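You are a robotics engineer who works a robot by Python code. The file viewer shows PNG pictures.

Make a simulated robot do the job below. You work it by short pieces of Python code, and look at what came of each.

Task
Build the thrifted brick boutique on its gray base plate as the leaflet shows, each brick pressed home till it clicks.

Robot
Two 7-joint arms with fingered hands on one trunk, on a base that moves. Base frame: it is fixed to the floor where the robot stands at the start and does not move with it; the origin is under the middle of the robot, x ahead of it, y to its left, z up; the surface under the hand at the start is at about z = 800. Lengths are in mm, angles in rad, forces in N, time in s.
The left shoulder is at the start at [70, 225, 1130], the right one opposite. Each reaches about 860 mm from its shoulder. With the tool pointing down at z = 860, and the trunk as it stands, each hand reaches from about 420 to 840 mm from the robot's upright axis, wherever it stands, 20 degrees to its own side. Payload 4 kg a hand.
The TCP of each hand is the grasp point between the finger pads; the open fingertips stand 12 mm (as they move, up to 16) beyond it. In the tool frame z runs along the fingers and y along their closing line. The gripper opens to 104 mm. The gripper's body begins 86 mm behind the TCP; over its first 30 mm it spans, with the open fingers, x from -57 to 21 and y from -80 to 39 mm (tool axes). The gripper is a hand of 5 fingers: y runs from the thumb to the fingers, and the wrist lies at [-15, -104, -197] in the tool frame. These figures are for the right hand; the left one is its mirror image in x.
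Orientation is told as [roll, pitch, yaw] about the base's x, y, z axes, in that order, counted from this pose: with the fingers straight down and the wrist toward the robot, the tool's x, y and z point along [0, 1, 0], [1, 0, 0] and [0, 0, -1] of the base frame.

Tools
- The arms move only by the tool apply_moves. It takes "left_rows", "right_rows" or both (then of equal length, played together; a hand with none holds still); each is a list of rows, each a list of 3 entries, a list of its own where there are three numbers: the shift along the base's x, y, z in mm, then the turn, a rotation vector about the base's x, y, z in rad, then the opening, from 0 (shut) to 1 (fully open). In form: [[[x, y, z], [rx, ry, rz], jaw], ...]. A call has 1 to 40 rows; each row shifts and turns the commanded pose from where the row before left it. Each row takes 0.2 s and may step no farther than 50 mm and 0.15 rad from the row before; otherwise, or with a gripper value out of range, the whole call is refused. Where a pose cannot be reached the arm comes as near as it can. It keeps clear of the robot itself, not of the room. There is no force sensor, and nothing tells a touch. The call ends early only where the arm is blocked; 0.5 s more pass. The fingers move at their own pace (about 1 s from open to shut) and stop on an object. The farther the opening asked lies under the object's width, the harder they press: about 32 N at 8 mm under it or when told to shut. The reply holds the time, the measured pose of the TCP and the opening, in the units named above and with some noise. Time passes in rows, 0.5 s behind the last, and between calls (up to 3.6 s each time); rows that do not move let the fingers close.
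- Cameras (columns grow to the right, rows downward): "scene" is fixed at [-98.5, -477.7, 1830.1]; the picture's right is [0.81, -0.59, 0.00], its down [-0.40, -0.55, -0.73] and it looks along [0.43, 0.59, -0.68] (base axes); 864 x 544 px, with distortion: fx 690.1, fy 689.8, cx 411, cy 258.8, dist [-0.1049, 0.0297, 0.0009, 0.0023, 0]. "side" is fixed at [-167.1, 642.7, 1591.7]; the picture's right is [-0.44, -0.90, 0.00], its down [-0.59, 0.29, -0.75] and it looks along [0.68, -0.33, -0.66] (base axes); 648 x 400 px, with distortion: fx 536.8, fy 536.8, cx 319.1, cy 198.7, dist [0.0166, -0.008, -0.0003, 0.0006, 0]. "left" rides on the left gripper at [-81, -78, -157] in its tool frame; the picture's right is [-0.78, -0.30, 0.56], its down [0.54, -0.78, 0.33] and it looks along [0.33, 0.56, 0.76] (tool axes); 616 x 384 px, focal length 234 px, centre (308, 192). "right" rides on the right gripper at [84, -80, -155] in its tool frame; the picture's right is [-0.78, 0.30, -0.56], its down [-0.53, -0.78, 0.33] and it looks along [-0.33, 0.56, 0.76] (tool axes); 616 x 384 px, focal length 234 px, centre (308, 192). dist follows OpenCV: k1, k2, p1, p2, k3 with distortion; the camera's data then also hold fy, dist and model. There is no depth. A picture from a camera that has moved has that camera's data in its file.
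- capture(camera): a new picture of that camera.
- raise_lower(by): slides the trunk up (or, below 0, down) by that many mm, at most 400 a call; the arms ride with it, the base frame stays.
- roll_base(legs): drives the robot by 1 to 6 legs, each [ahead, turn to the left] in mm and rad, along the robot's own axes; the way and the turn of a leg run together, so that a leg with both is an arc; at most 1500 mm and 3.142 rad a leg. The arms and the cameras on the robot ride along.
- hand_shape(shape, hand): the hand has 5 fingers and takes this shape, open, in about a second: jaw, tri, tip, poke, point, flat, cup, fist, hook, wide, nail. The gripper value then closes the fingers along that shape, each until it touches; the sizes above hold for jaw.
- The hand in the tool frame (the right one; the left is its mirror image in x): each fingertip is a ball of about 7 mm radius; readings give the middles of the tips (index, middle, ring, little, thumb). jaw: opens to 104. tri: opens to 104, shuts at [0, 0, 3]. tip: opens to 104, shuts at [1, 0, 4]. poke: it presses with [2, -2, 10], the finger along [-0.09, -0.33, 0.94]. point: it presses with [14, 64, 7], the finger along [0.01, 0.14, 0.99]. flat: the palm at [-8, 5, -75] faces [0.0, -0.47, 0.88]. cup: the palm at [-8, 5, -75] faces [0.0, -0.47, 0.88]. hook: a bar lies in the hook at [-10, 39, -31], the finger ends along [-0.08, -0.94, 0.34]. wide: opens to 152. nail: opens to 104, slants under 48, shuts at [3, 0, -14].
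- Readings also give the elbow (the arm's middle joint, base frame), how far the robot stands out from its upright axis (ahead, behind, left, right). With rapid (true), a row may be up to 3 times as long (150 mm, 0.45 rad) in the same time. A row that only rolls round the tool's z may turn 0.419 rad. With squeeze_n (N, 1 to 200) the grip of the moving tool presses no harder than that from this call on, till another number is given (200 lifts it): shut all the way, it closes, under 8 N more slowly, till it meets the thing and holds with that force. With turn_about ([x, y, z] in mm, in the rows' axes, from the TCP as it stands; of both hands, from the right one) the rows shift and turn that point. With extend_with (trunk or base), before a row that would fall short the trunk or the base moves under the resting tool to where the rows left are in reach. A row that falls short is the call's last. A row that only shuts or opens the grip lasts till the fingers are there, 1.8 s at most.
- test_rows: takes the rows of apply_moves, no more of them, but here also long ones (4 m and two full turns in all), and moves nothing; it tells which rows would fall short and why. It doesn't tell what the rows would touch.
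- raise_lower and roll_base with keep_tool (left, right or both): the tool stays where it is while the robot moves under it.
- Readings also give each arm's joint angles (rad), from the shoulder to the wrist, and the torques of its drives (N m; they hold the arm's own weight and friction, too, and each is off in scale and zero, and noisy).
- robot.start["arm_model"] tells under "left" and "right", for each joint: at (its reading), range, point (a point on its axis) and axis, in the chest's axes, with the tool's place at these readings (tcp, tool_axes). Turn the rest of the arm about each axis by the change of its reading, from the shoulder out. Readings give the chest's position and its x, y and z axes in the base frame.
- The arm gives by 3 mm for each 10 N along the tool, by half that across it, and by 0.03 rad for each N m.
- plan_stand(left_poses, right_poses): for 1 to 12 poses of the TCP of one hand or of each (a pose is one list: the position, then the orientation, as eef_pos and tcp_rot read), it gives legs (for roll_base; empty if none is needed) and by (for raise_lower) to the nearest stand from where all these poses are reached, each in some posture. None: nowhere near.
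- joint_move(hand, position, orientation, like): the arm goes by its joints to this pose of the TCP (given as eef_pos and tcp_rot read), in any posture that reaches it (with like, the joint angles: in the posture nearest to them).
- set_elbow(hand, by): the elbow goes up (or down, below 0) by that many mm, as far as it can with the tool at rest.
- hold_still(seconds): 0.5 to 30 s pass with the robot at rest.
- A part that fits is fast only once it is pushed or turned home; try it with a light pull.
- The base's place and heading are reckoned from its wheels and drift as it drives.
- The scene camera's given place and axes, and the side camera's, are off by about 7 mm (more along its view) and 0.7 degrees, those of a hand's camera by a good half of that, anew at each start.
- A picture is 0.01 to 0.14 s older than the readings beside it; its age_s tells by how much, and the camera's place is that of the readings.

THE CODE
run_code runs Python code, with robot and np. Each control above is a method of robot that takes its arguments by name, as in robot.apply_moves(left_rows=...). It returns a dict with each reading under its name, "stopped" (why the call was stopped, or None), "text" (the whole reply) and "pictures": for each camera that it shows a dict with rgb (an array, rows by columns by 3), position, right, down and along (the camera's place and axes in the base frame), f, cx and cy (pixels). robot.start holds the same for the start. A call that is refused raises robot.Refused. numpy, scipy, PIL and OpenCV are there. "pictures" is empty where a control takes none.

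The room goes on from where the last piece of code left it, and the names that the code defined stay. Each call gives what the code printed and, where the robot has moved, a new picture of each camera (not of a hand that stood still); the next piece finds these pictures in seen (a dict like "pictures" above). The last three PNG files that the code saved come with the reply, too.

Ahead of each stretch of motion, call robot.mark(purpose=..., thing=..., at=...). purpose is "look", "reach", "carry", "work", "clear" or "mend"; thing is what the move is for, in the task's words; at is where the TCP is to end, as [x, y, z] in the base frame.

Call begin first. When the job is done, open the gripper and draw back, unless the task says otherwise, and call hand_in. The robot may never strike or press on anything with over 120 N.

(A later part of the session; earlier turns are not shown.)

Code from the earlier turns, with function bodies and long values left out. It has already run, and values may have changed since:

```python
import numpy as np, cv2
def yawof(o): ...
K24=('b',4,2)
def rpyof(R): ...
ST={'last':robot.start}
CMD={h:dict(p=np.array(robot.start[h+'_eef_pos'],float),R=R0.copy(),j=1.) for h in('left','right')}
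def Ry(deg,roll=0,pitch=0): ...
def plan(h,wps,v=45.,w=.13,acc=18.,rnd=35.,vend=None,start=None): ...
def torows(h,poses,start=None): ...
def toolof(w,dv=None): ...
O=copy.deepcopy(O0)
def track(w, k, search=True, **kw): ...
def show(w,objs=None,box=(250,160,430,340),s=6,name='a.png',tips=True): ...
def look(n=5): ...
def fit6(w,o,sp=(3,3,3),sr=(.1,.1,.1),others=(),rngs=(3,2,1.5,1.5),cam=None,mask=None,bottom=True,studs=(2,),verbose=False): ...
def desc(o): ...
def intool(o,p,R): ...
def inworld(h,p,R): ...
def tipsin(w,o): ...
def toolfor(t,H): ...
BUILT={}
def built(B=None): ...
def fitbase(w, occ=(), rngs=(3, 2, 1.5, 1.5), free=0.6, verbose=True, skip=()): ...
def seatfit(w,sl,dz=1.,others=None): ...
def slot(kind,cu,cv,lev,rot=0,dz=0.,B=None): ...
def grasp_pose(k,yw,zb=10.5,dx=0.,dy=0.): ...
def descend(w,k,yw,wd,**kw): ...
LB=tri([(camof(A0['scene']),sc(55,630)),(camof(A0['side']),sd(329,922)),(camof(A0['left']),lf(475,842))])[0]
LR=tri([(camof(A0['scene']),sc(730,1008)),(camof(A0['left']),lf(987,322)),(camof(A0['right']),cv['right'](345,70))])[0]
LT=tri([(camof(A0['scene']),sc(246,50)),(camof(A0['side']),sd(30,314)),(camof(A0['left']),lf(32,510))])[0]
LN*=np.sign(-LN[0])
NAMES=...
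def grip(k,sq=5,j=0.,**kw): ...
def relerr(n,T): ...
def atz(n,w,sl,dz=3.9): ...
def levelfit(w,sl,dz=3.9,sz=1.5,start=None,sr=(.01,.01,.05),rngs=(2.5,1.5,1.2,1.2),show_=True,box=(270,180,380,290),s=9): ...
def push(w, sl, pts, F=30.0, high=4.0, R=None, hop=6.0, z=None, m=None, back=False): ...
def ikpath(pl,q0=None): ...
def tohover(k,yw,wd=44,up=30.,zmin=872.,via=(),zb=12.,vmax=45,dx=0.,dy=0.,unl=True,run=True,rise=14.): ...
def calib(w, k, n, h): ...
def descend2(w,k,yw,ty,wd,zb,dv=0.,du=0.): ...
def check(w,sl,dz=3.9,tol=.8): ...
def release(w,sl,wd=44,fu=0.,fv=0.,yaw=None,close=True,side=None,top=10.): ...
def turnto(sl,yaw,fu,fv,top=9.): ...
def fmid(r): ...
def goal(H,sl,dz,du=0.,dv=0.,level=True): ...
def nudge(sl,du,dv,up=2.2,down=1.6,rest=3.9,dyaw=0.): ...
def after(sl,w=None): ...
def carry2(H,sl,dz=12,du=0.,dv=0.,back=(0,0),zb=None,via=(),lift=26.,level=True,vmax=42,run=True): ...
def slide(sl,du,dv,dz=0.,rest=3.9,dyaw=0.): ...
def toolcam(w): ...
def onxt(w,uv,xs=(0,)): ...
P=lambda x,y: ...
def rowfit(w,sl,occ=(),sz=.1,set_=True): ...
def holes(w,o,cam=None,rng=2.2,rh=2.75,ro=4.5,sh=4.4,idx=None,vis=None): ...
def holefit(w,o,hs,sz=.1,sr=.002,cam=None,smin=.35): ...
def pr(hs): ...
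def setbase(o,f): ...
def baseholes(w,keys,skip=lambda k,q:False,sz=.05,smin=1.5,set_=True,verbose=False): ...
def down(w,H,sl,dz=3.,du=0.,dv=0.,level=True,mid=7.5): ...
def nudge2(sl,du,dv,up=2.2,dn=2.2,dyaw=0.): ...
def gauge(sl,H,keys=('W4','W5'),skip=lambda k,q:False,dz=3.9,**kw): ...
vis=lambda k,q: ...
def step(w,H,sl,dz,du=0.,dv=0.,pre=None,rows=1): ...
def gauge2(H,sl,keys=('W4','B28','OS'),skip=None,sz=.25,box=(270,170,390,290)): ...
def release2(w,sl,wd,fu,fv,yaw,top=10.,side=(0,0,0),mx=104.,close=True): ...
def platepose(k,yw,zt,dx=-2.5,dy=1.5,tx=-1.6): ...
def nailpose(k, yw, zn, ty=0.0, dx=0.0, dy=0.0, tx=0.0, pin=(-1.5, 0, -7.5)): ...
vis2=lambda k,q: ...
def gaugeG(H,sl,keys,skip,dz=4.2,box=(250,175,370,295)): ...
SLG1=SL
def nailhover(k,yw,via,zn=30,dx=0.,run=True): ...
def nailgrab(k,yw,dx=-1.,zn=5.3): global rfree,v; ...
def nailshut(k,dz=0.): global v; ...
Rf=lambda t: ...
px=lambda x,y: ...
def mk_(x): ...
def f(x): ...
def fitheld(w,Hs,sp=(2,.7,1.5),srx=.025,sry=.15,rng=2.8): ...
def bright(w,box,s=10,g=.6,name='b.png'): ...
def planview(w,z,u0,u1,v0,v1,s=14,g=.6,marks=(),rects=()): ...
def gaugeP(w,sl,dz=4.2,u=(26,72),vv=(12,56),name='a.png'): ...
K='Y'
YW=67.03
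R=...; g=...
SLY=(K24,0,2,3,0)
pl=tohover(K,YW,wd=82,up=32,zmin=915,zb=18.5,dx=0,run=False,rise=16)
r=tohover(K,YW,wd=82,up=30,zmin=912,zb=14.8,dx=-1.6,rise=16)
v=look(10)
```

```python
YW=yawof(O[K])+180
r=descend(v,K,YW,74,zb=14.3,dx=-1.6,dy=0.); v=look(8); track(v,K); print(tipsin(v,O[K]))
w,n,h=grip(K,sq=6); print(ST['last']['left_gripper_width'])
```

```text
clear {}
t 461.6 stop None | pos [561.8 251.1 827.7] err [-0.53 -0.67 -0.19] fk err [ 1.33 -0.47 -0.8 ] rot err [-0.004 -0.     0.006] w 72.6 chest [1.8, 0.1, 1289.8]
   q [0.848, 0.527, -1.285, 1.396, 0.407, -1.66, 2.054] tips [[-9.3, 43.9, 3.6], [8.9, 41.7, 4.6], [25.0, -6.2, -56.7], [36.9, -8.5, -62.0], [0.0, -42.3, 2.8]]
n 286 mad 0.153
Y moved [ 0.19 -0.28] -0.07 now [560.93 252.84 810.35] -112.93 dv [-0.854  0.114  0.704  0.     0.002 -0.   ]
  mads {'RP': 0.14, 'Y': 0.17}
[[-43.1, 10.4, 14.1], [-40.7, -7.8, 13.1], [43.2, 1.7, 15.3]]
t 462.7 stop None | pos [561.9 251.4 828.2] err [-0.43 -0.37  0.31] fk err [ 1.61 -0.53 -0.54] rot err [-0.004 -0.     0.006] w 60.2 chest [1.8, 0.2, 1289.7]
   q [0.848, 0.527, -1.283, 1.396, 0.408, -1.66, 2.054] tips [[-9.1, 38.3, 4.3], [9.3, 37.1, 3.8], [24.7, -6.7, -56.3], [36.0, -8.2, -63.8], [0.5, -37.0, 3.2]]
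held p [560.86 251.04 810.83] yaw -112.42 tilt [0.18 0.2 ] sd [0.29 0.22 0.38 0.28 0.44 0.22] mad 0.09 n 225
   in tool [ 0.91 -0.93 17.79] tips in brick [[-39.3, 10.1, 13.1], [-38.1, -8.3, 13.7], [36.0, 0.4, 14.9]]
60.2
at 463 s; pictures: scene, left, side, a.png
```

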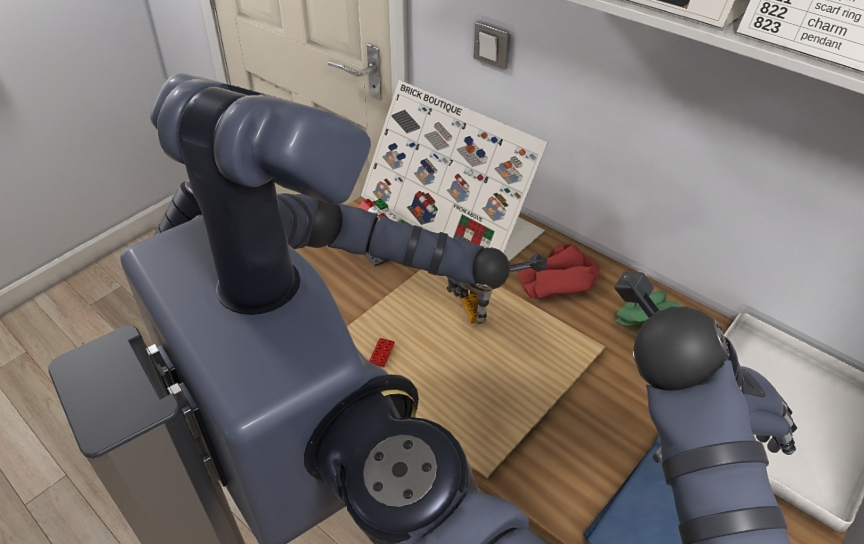

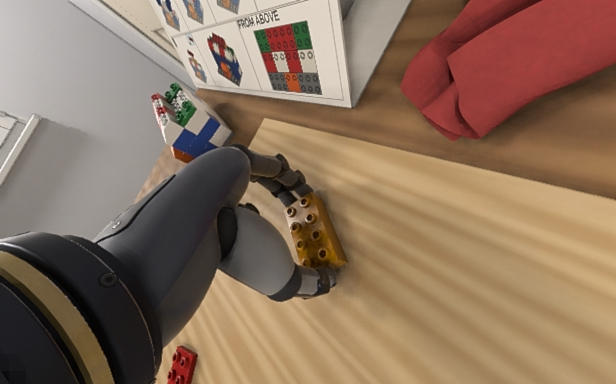

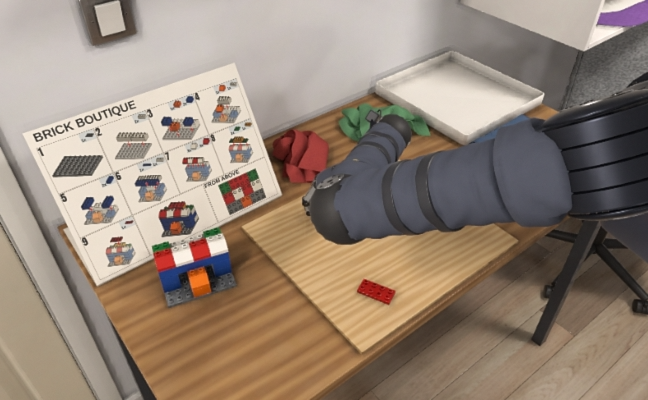

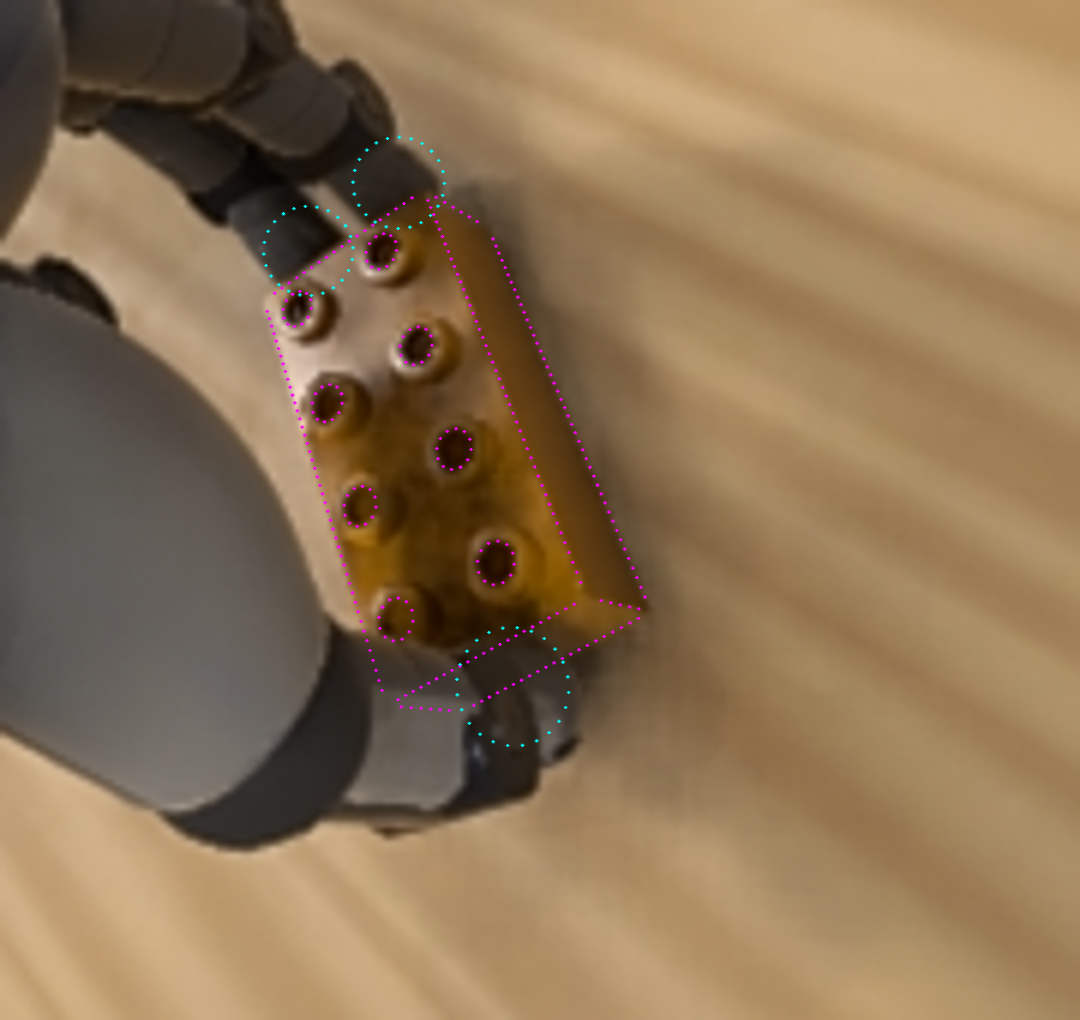

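```python
HT=calib(w,K,n,h); SL=SLY
g,Rg=goal(HT,SL,12,0,3.5); print(g,np.degrees(rpyof(Rg)))
r=carry2(HT,SL,dz=12,dv=3.5,back=(0,1.5),zb=897,lift=22,vmax=40); rfree=r
v=look(12); p,R=toolof(v); oh=inworld(HT,p,R); fitbase(v,[oh],free=3); fitbase(v,[oh],free=1.5); p,R=toolof(v); oh=inworld(HT,p,R)
n=fit6(v,oh,sp=(1.5,1.5,.6),sr=(.03,.03,.03),others=built(),rngs=(2,1.5,1.2)); H3=intool(n,p,R); print(H3['p'],HT['p'],desc(n)); relerr(n,slot(*SL)); pr(holes(v,n,rng=2))
show(v,[n,O['base']]+built(),box=(250,150,400,320),s=6,tips=False)
```

```text
n 267 mad 0.113
Y moved [-0.31  0.3 ] 0.07 now [560.54 251.33 810.35] -112.35 dv [-1.008  0.264  0.539  0.     0.002 -0.   ]
  mads {'RP': 0.15, 'Y': 0.11}
in tool [ 1.11 -0.85 18.1 ] bias [0.2  0.09 0.32]
[566.537 553.72  895.18 ] [ 0.     0.    86.851]
14 (True, np.float64(0.26), array([ 0.92,  0.92, -1.1 ,  1.13,  0.61, -1.45,  1.78])) yaw [ 0.   0.  86.9] every row is in reach
t 465.9 stop None | pos [566.6 553.1 895.9] err [ 0.06 -0.62  0.72] fk err [-1.79  1.63  0.49] rot err [-0.    -0.001  0.003] w 60.0 chest [-0.6, 1.7, 1291.2]
   q [0.908, 0.918, -1.086, 1.129, 0.6, -1.456, 1.784] tips [[-9.1, 38.3, 4.3], [6.9, 36.8, 3.7], [24.6, -5.2, -65.0], [36.7, -5.0, -71.1], [0.5, -37.0, 3.2]]
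base moved [0.45 0.1 ] -0.14 dv [-0.013 -0.003  0.108 -0.003  0.002  0.   ] mads {'base': (10, 1.05), 'W1': (52, 0.11), 'W2': (28, 0.12), 'B22a': (18, 0.62), 'W3': (34, 0.62), 'B24b': (55, 0.26), 'B24a': (16, 0.19), 'W5': (34, 0.21), 'W4': (64, 0.22), 'B28': (22, 1.01), 'RS2': (31, 0.36), 'RS1': (2, 0.96), 'WS1': (19, 0.69), 'WS2': (75, 0.19), 'G2': (95, 0.59), 'G1': (12, 0.14)}
base moved [ 0.04 -0.  ] 0.0 dv [-0.004  0.     0.033 -0.003  0.002 -0.   ] mads {'base': (10, 1.03), 'W1': (52, 0.13), 'W2': (28, 0.11), 'B22a': (18, 0.64), 'W3': (34, 0.63), 'B24b': (55, 0.26), 'B24a': (16, 0.19), 'W5': (34, 0.22), 'W4': (64, 0.23), 'B28': (22, 1.03), 'RS2': (31, 0.39), 'RS1': (2, 0.56), 'WS1': (18, 0.71), 'WS2': (75, 0.19), 'G2': (95, 0.56), 'G1': (12, 0.15)}
[ 0.641 -0.54  17.847] [ 1.108 -0.847 18.105] p [565.2  554.27 877.73] yaw -92.69 tilt [-0.14  0.61] sd [0.29 0.2  0.35 0.3  0.44 0.22] mad 0.17 n 222
   off slot, plate axes (u,v,z) [-1.86  2.43 12.36] turn [-0.15  0.61  0.46]
[((-3, -1), [-0.3, -0.3], np.float64(4.24)), ((-3, 1), [-0.1, -0.6], np.float64(2.59)), ((-1, -1), [-0.3, -0.4], np.float64(3.68)), ((-1, 1), [0.1, 0.1], np.float64(3.71)), ((1, -1), [-0.0, -0.1], np.float64(3.7)), ((1, 1), [-0.0, -0.0], np.float64(3.8)), ((3, -1), [-0.2, 0.1], np.float64(3.04)), ((3, 1), [-0.0, 0.2], np.float64(3.74))]
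at 466 s; pictures: scene, left, side, a.png
```

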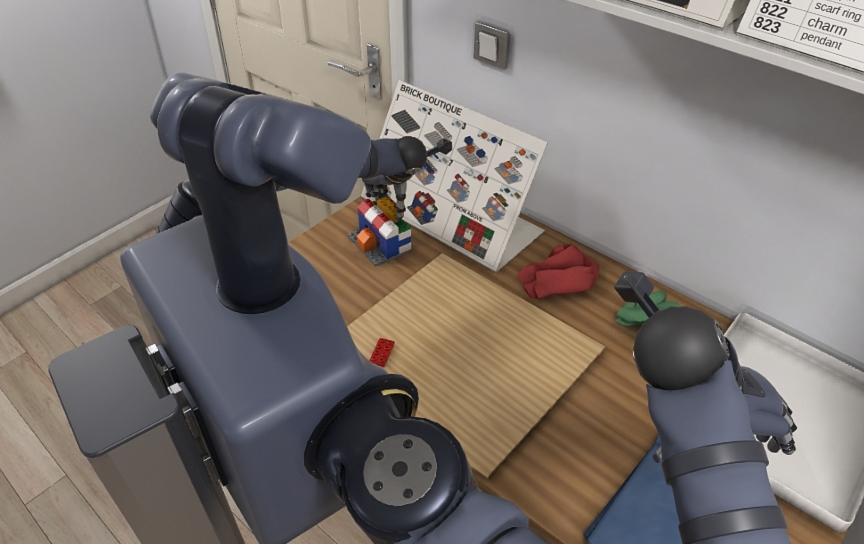

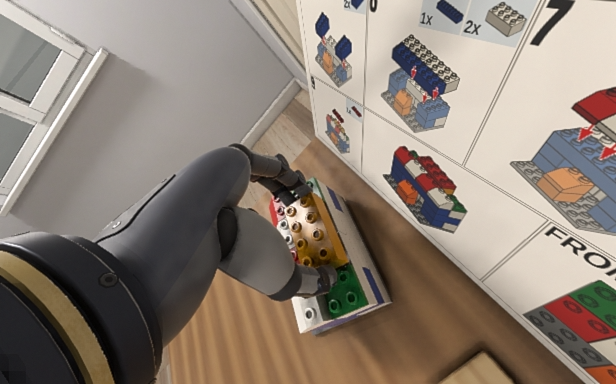

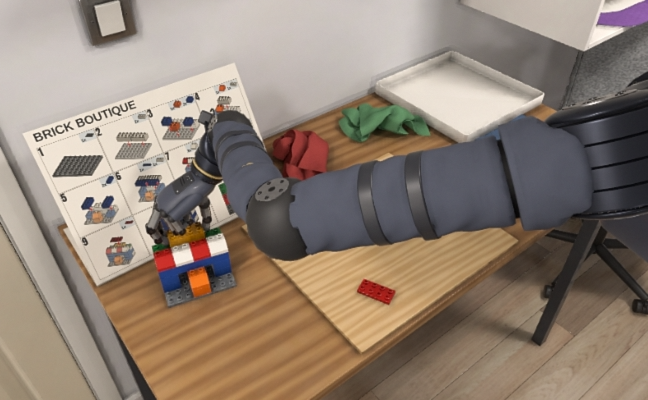

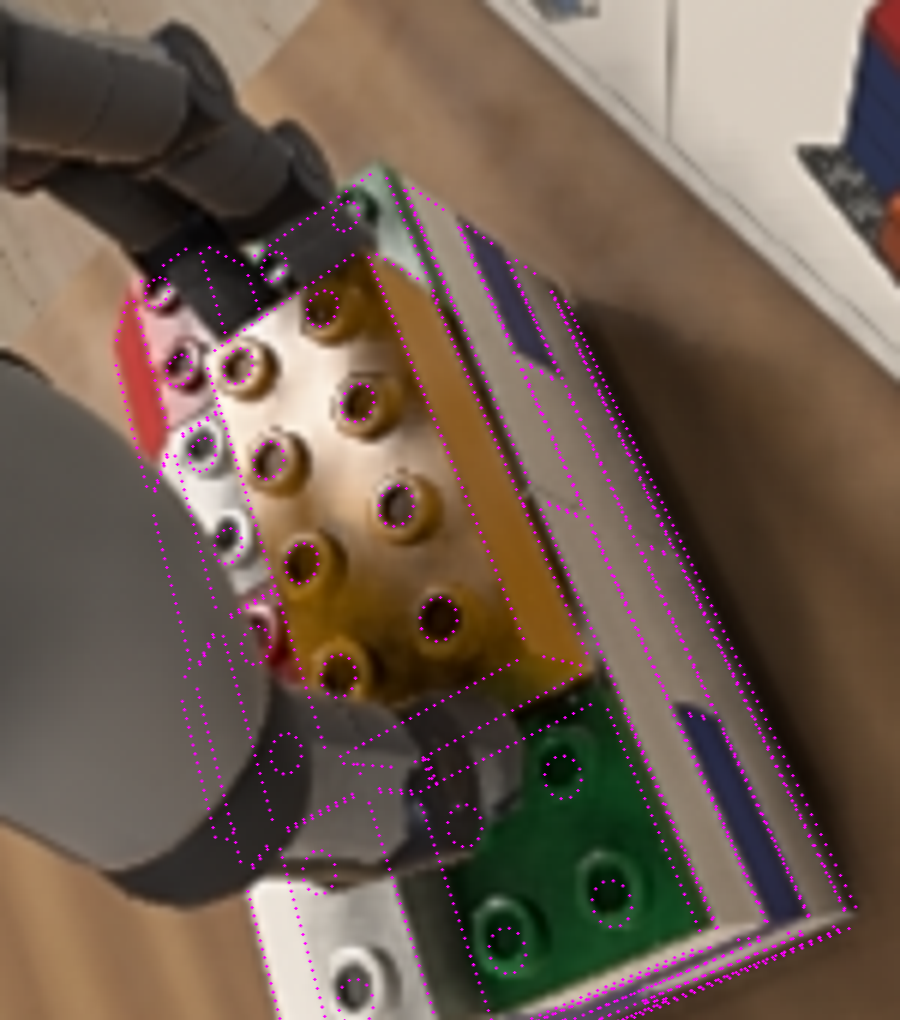

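```python
visY=lambda k,q: not ((k=='G2' and (q['s'][0]>48 or q['s'][1]>32)) or (k=='WS2' and q['s'][0]>48) or k=='WS1' or (k=='RS2' and q['s'][0]>-48))
baseholes(v,['G2','WS2','WS1','RS2'],skip=visY,verbose=True,smin=1.0,sz=.6)
print(desc(O['base']))
p,R=toolof(v); relerr(inworld(H3,p,R),slot(*SL))
show(v,[n,O['base']]+built(),box=(250,160,400,340),s=6,tips=False)
```

```text
shift [-1.76  0.03 -0.08] rms 0.151 7
base [530.85 556.06 800.68] -93.13
[((7, 3), [-0.0, 0.1], np.float64(3.4)), ((7, 5), [0.1, -0.1], np.float64(3.46)), ((5, 5), [-0.0, -0.4], np.float64(2.42)), ((7, 1), [-0.0, 0.1], np.float64(5.18)), ((-3, 1), [0.1, -0.0], np.float64(4.63)), ((-1, 1), [-0.0, 0.1], np.float64(4.33)), ((-5, 1), [-0.0, -0.0], np.float64(3.87))]
  shift [ 0.03  0.05 -0.03] rms 0.146 7
base [530.9  556.03 800.68] -93.15
p [530.9  556.03 800.68] yaw -93.15 tilt [0. 0.]
   off slot, plate axes (u,v,z) [-0.13  2.35 12.36] turn [-0.15  0.61  0.46]
at 466 s; pictures: a.png
```

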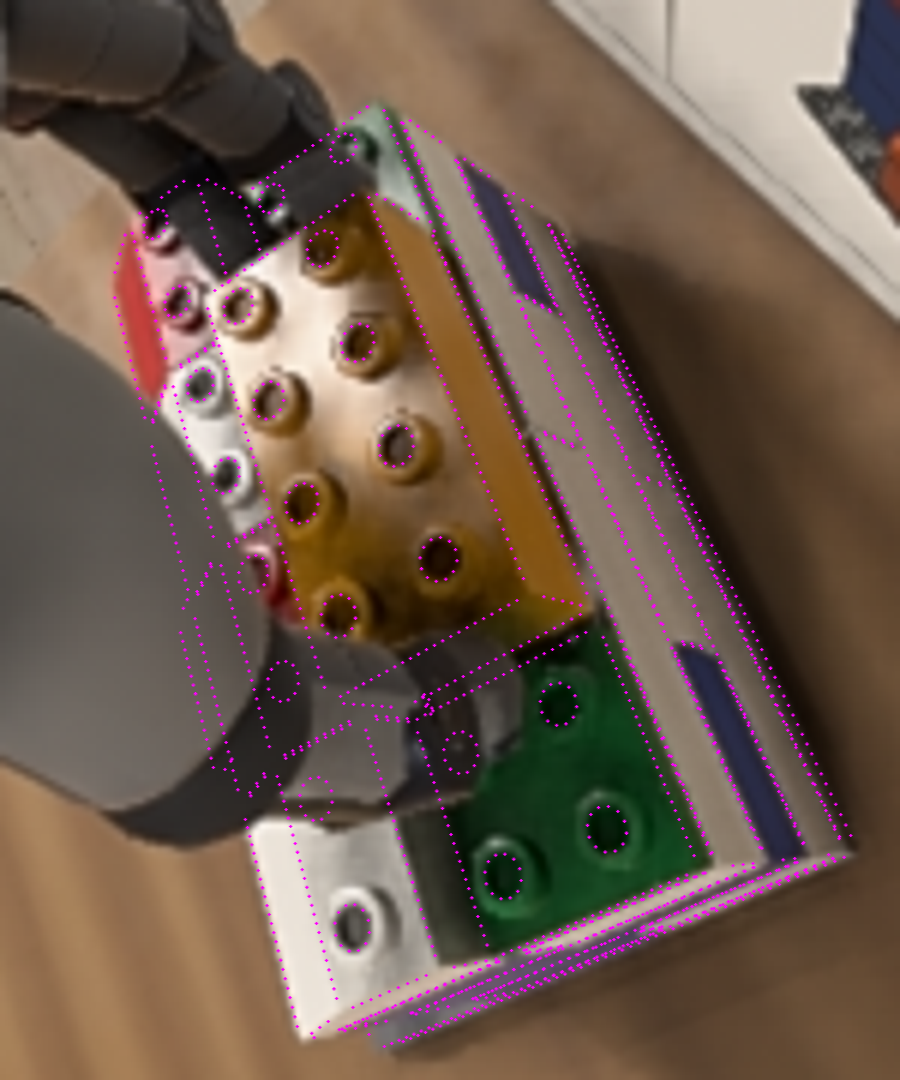

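```python
H4=dict(H3,p=H3['p']+ST['bias']*.6)
r=down(v,H4,SL,dz=3.4,dv=0.25,level=True,mid=8.)
def gaugeY(H,dz=3.9):
    w=look(12); baseholes(w,['G2','WS2','WS1','RS2'],skip=visY,verbose=True,smin=1.0,sz=.4); p,R=toolof(w); oh=inworld(H,p,R); print('by hand'); relerr(oh,slot(*SL))
    n=fit6(w,oh,sp=(1.5,1.5,.5),sr=(.02,.02,.03),others=built(),rngs=(2,1.5,1.2)); h=intool(n,p,R); print(desc(n),h['p'].round(2)); relerr(n,slot(*SL)); atz(n,w,SL,dz); pr(holes(w,slot(*SL,dz=dz)))
    show(w,[n,O['base']]+built(),box=(265,170,395,320),s=7,tips=False); return w,n,h
v,n,h=gaugeY(H4)
```

```text
t 466.8 stop None | pos [565.1 554.3 886.7] err [0.55 0.66 0.28] fk err [-0.75  1.1   0.8 ] rot err [-0.001  0.     0.005] w 60.0 chest [-0.6, 1.7, 1291.2]
   q [0.894, 0.913, -1.087, 1.121, 0.595, -1.435, 1.785] tips [[-9.1, 38.3, 4.3], [6.9, 36.8, 3.7], [24.6, -5.2, -65.0], [36.7, -5.0, -71.1], [0.5, -37.0, 3.2]]
force [ 0.1  0.6 -0.6]
  shift [0.55 0.78 0.01] rms 0.167 7
base [531.65 555.43 800.68] -92.91
[((7, 3), [-0.0, -0.0], np.float64(3.24)), ((7, 5), [0.1, -0.1], np.float64(3.33)), ((5, 5), [-0.1, -0.1], np.float64(2.01)), ((7, 1), [-0.2, 0.1], np.float64(5.17)), ((-3, 1), [0.2, -0.1], np.float64(4.62)), ((-1, 1), [0.1, -0.0], np.float64(1.9)), ((-5, 1), [-0.4, -0.2], np.float64(4.76))]
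  shift [ 0.03 -0.03  0.01] rms 0.165 7
base [531.61 555.41 800.68] -92.88
by hand
   off slot, plate axes (u,v,z) [-0.3   0.45  3.45] turn [-0.06  0.7  -0.28]
p [563.61 554.2  868.81] yaw -93.42 tilt [-0.96  0.73] sd [0.24 0.2  0.32 0.33 0.38 0.21] mad 0.17 n 222 [ 1.19 -0.4  18.06]
   off slot, plate axes (u,v,z) [-0.4   0.02  3.43] turn [-0.95  0.74 -0.53]
   if it rests at 3.9 : [-0.16  0.26  3.9 ]
[((-3, -1), [-0.4, 0.3], np.float64(4.33)), ((-3, 1), [-0.1, 0.3], np.float64(2.74)), ((-1, -1), [-0.1, 0.3], np.float64(3.97)), ((-1, 1), [0.2, 0.8], np.float64(4.19)), ((1, -1), [0.1, 0.4], np.float64(3.66)), ((1, 1), [0.3, 0.7], np.float64(3.72)), ((3, -1), [-0.0, 0.5], np.float64(2.49)), ((3, 1), [0.2, 0.8], np.float64(3.23))]
at 467 s; pictures: scene, left, side, a.png
```

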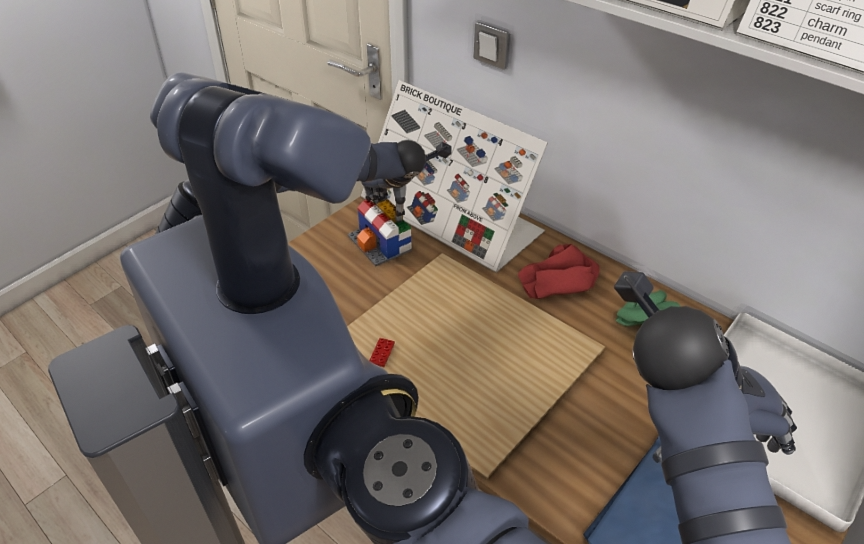

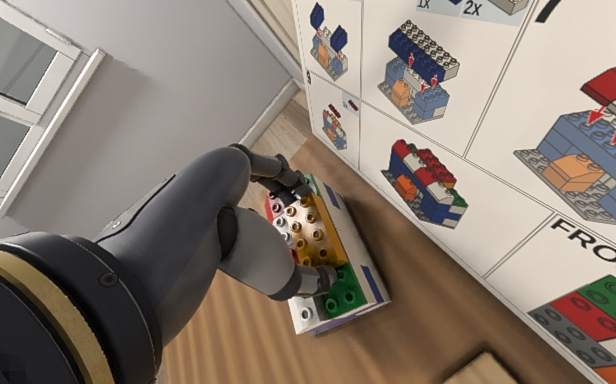

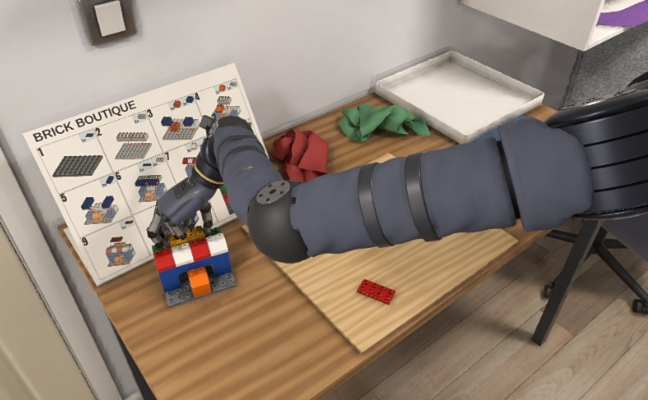

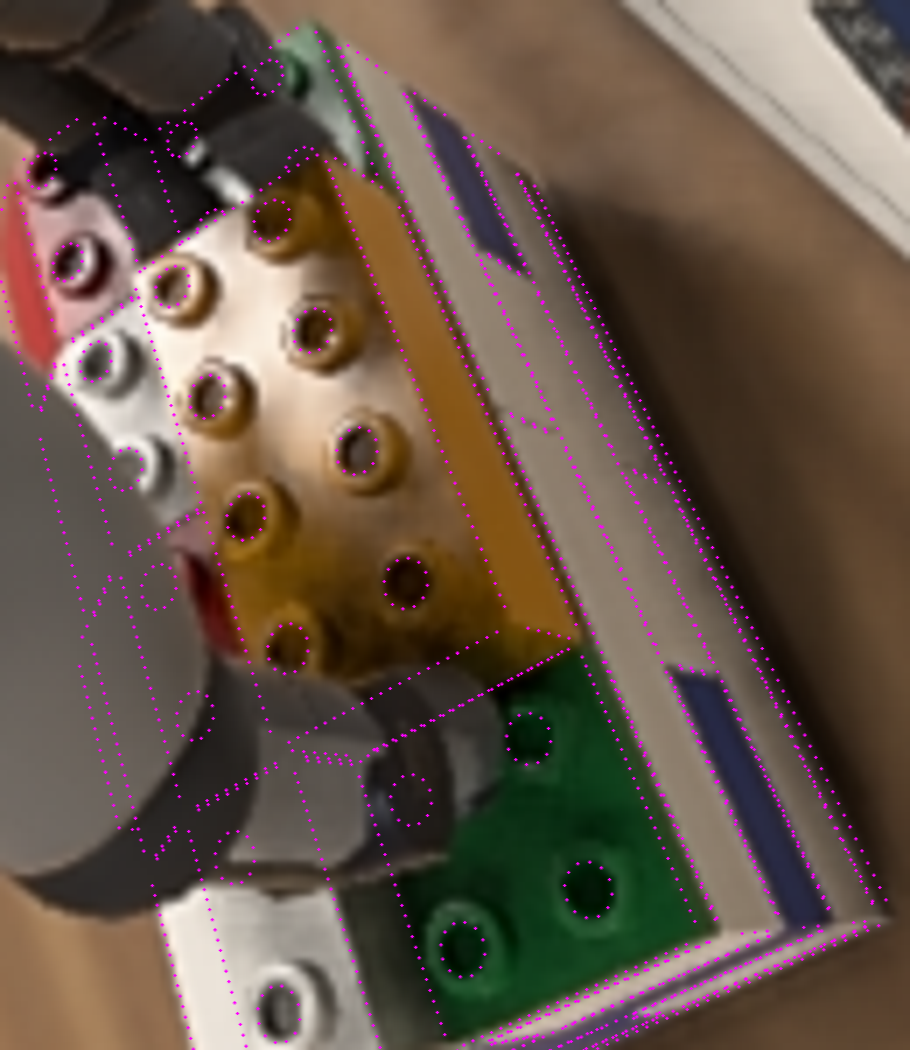

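```python
CMD['left']['p']=CMD['left']['p']  # unchanged
r=release2(v,SL,72,0,7,-3.,top=10.); rfree=r
v=look(12); Yo=slot(*SL,dz=3.9); fitbase(v,[Yo],free=2.5); fitbase(v,[Yo],free=1.5); Yo=slot(*SL,dz=3.9); n=levelfit(v,SL,3.9,sz=.5,box=(260,170,400,310),s=7); print(tipsin(v,Yo)); pr(holes(v,Yo))
```

```text
16 every row is in reach
t 471.1 stop None | pos [568.1 554.2 911.1] err [ 0.46 -0.19  2.31] fk err [-0.49  0.05  1.34] rot err [ 0.005 -0.001  0.012] w 0.0 chest [-0.6, -0.0, 1291.1]
   q [0.82, 1.211, -1.101, 1.162, 1.569, -0.613, -0.211] tips [[-9.4, 1.9, 4.0], [8.9, 3.8, 3.5], [25.0, -6.8, -58.5], [35.9, -7.7, -62.8], [0.0, -3.2, 1.9]]
base moved [-1.7  -0.12] -0.08 dv [ 0.068  0.005 -0.607  0.002 -0.004 -0.   ] mads {'base': (191, 0.16), 'W1': (16, 0.22), 'O22': (35, 0.16), 'B22a': (34, 0.15), 'B22b': (16, 0.28), 'OS': (103, 0.2), 'B24b': (55, 0.69), 'B24a': (17, 1.23), 'W4': (20, 0.5), 'B28': (92, 0.15), 'RS2': (94, 0.29), 'RS1': (111, 0.41), 'WS1': (102, 0.17), 'WS2': (121, 0.31), 'G2': (94, 0.21), 'G1': (15, 0.32)}
base moved [-0.09 -0.01] 0.0 dv [ 0.009  0.001 -0.621  0.002 -0.003 -0.   ] mads {'base': (191, 0.16), 'W1': (16, 0.22), 'O22': (35, 0.16), 'B22a': (34, 0.15), 'B22b': (16, 0.28), 'OS': (103, 0.2), 'B24b': (55, 0.68), 'B24a': (17, 1.24), 'W4': (20, 0.5), 'B28': (92, 0.15), 'RS2': (94, 0.3), 'RS1': (111, 0.4), 'WS1': (102, 0.16), 'WS2': (121, 0.33), 'G2': (94, 0.2), 'G1': (15, 0.31)}
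level fit p [561.7  553.49 869.47] yaw -92.96 tilt [0.03 0.14] sd [0.19 0.24 0.37 0.43 0.32 0.2 ] mad 0.10 n 161
   off slot, plate axes (u,v,z) [ 0.15 -0.07  4.1 ] turn [ 0.03  0.14 -0.01]
   if it rests at 3.9 : [0.06 0.01 3.9 ]
[[8.6, 7.6, 36.4], [-9.7, 9.2, 37.0], [-0.7, 2.3, 38.5]]
[((-3, -1), [-0.1, -0.0], np.float64(3.25)), ((-3, 1), [1.1, -1.9], np.float64(0.01)), ((-1, -1), [0.1, -0.1], np.float64(2.44)), ((-1, 1), [-0.5, -2.1], np.float64(0.74)), ((1, -1), [0.1, -0.1], np.float64(2.72)), ((1, 1), [0.7, -0.3], np.float64(1.46)), ((3, -1), [0.1, -0.0], np.float64(2.94)), ((3, 1), [0.2, -0.0], np.float64(2.15))]
at 471 s; pictures: scene, left, side, a.png
```

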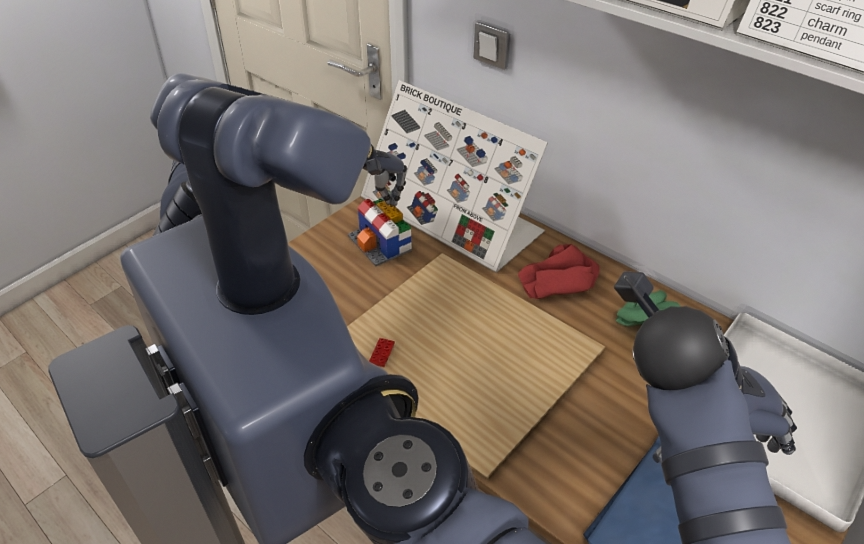

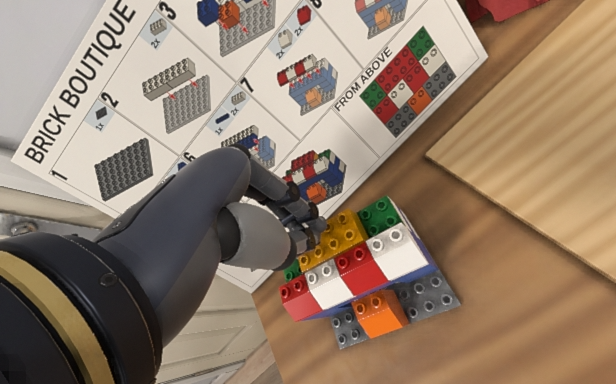

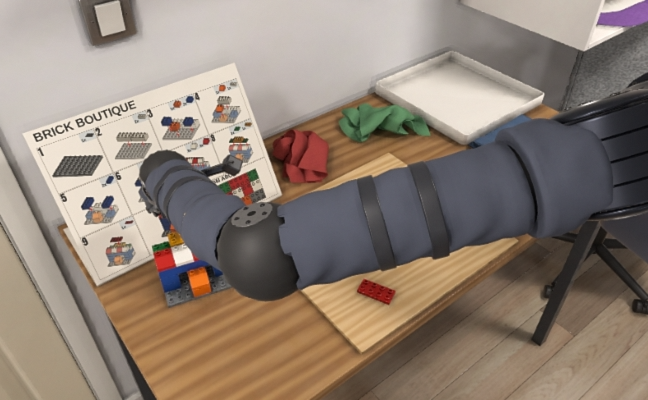

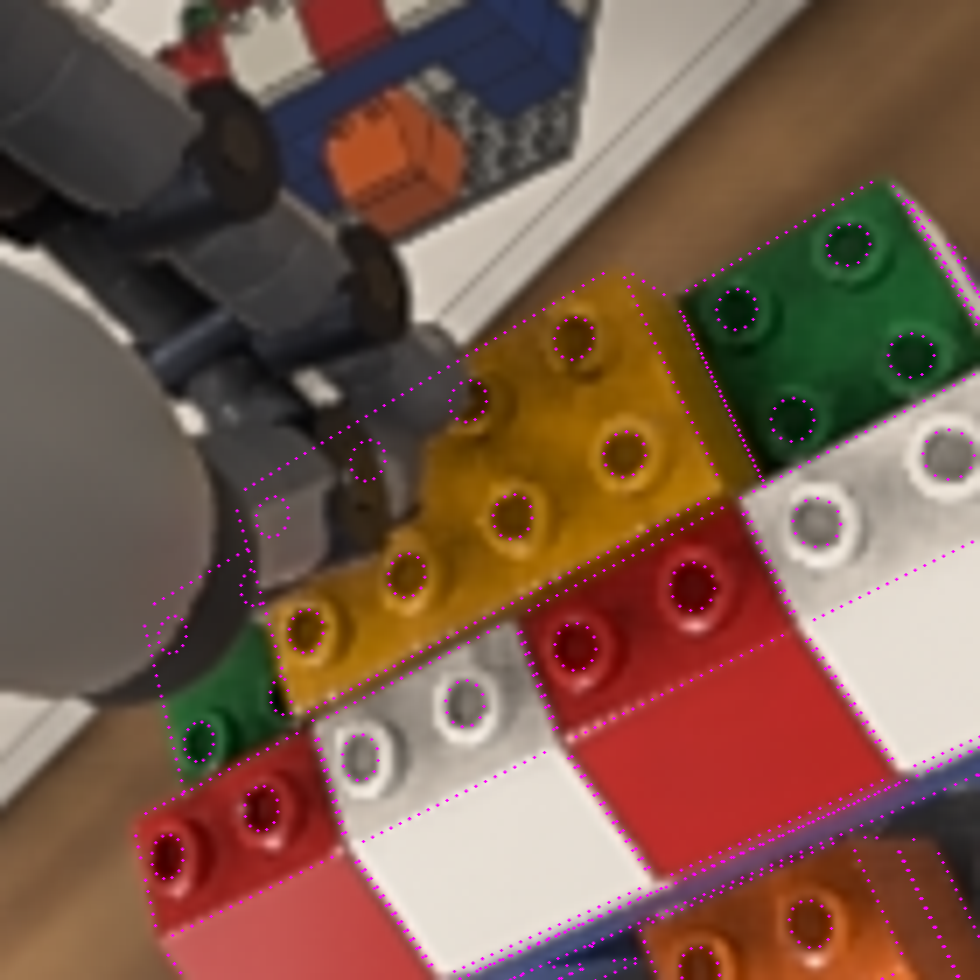

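```python
r=push(v,SL,[(0,6.),(0,-7.)],F=35,m=np.array([0,2.3,0]),hop=1.)
v=look(12); Yo=slot(*SL,dz=0.5); fitbase(v,[Yo],free=2.5); fitbase(v,[Yo],free=1.5); n=seatfit(v,SL); Yo=slot(*SL); print(tipsin(v,Yo)); pr(holes(v,Yo)); show(v,[Yo]+built(),box=(260,150,400,290),s=7,tips=False); bright(v,(260,150,400,290),7,.8)
```

```text
t 474.8 stop None | pos [552.3 554.2 898.4] err [ 5.65 -1.54 23.41] fk err [ 4.25 -2.24 19.83] rot err [-0.004 -0.033  0.015] w 0.0 chest [-3.9, -4.7, 1292.6]
   q [0.752, 1.236, -1.103, 1.178, 1.637, -0.522, -0.257] tips [[-8.6, -0.6, 3.3], [9.0, 2.9, 3.2], [25.2, -4.6, -66.4], [36.7, -4.7, -71.7], [1.2, -4.4, 3.3]]
force [ 1.1 -2.7 34.1] rows 17
base moved [-0.45 -0.09] 0.02 dv [ 0.018  0.004  0.88   0.003 -0.004 -0.   ] mads {'base': (197, 0.2), 'W1': (16, 0.34), 'O22': (37, 0.54), 'B22a': (35, 0.25), 'B22b': (18, 0.32), 'OS': (105, 0.2), 'B24b': (54, 0.53), 'B24a': (18, 0.72), 'W4': (20, 0.61), 'B28': (94, 0.23), 'RS2': (34, 0.16), 'RS1': (107, 0.39), 'WS1': (56, 0.09), 'WS2': (122, 0.23), 'G2': (91, 0.2)}
base moved [-0.01 -0.  ] -0.0 dv [ 0.002  0.     0.881  0.003 -0.004  0.   ] mads {'base': (197, 0.2), 'W1': (16, 0.34), 'O22': (37, 0.54), 'B22a': (35, 0.25), 'B22b': (18, 0.32), 'OS': (105, 0.2), 'B24b': (54, 0.53), 'B24a': (18, 0.72), 'W4': (20, 0.62), 'B28': (94, 0.23), 'RS2': (34, 0.15), 'RS1': (107, 0.39), 'WS1': (56, 0.09), 'WS2': (122, 0.23), 'G2': (91, 0.2)}
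   seat dz -0.84 tilt [ 0.2 -0.5] mad 0.14 | level: dz -0.64 mad 0.16 n 80
[[8.8, -9.9, 29.3], [-8.8, -6.7, 29.5], [-0.9, -13.9, 29.2]]
[((-3, -1), [-0.8, 1.7], np.float64(1.26)), ((-3, 1), [-1.2, -1.8], np.float64(0.65)), ((-1, -1), [2.0, 0.6], np.float64(0.69)), ((-1, 1), [0.9, -2.0], np.float64(0.72)), ((1, -1), [-0.9, 2.0], np.float64(0.17)), ((1, 1), [-0.0, -0.0], np.float64(1.6)), ((3, -1), [0.3, -0.5], np.float64(2.12)), ((3, 1), [-0.0, -0.4], np.float64(2.24))]
at 475 s; pictures: scene, right, left, side, a.png, b.png
```

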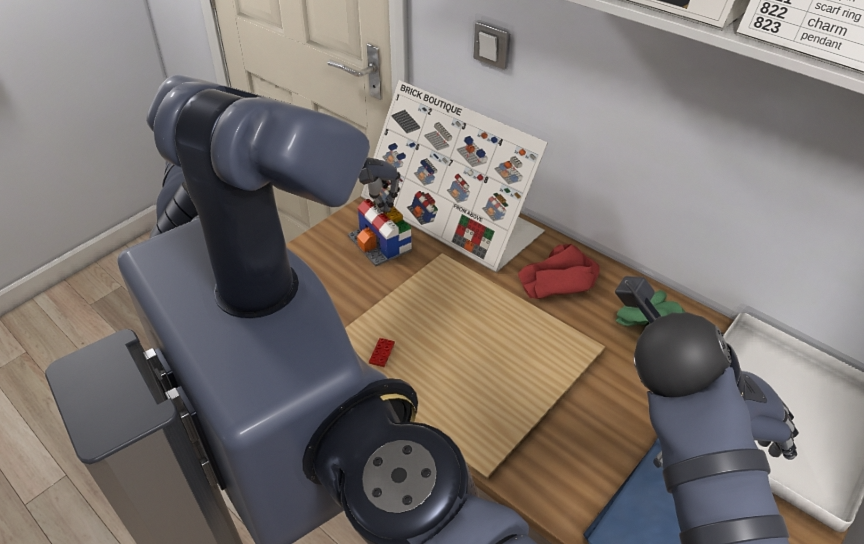

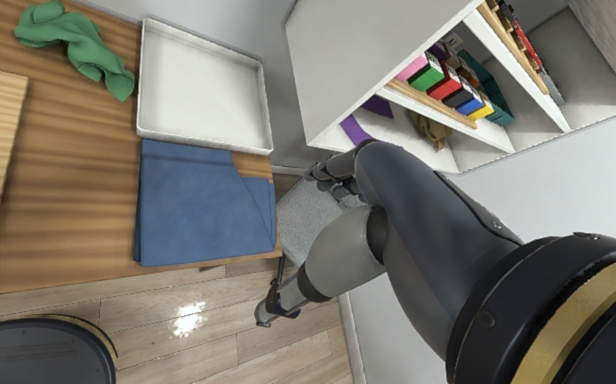

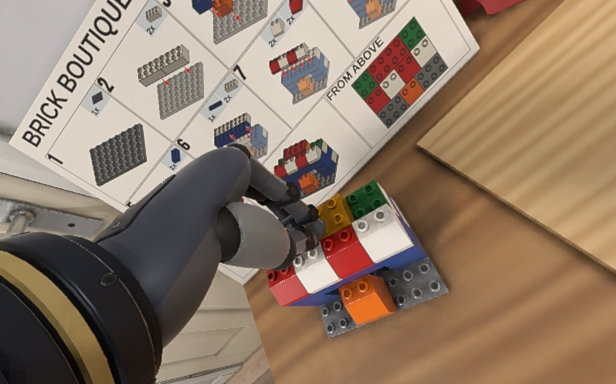

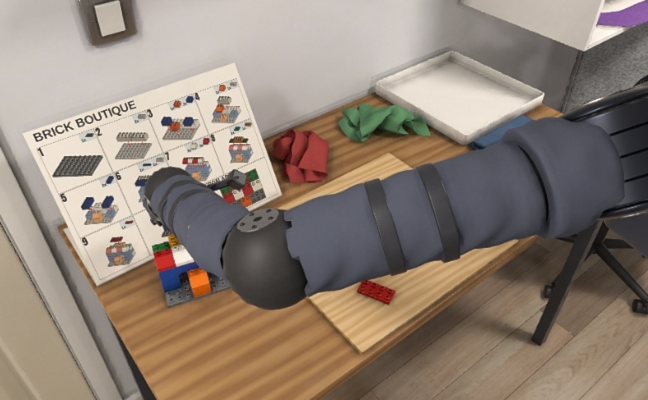

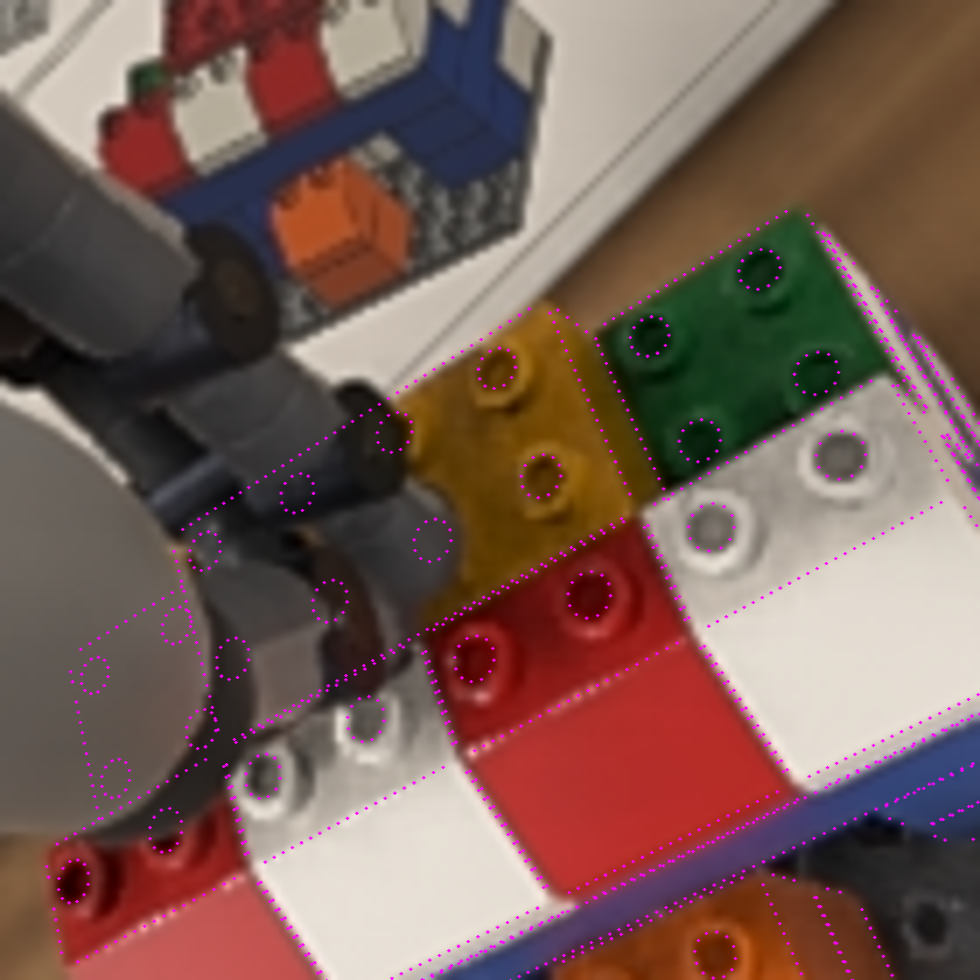

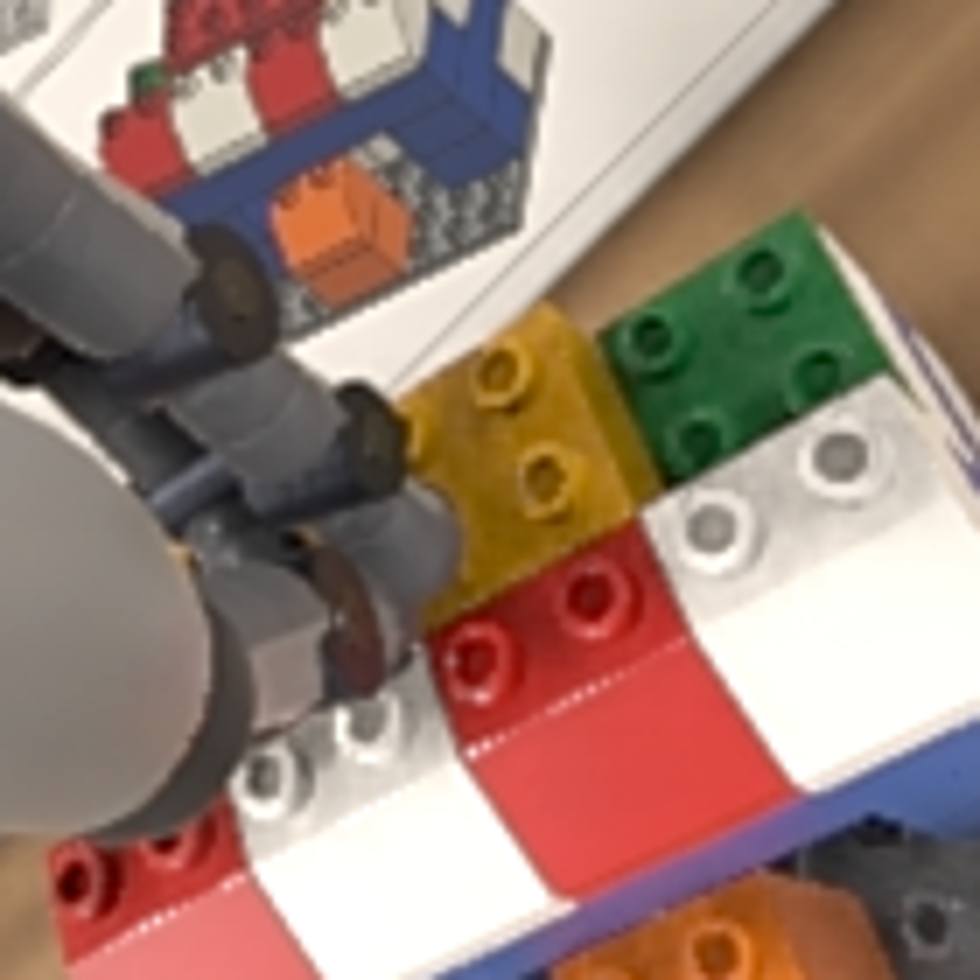

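```python
BUILT['Y']=SLY; K='RP'; KP=O['RP']['kind']; print(KP, desc(O[K]))
YW=yawof(O[K])+90; print(YW)
g,R=nailpose(K,YW,5.3,dx=.7,pin=(-1,-.7,-14.5)); Hp=intool(O[K],g,R)
for rot in (0,180):
    gg,Rg=toolfor(slot(KP,0,2,4,rot),Hp); print(rot,gg.round(1),np.degrees(rpyof(Rg)).round(1))
c=CMD['left']; q0=ST['touch']; q1=q0+np.array([-14,-20,24.]); R1=Ry(-7)
pre=[((c['p']+q0)/2,c['R'],0.),(q0+[0,0,.5],c['R'],0.)]
pl=pre+plan('left',[(q0+[0,0,14],None,None),(q1,R1,None)],v=20,acc=12,rnd=6,vend=8,start=dict(p=pre[-1][0],R=c['R'],j=0.))
rest=plan('left',[(g+[10,30,80],R,0.),(g+[0,0,25],R,0.),(g,R,0.)],v=45,start=dict(p=q1,R=R1,j=0.))
print(ikpath(pl+rest)); t=robot.test_rows(left_rows=torows('left',pl+rest))['text']; print(t[:300])
```

```text
('p', 4, 2) p [346.04 271.73 810.35] yaw -142.99 tilt [0. 0.]
-52.989620483991246
0 [562.1 555.2 875.4] [ 0.   0.  -2.9]
180 [560.5 551.9 875.4] [  0.    0.  177.1]
(True, np.float64(0.47), array([ 0.44,  1.28, -1.32,  1.93,  1.07, -0.3 , -0.23]))
every row is in reach
left fingertips at the last pose, as now bent (base frame): [[341.0, 268.0, 799.0], [356.0, 276.0, 799.0], [364.0, 292.0, 868.0], [374.0, 299.0, 873.0], [346.0, 276.0, 799.0]]
at 475 s; pictures: scene, side
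```

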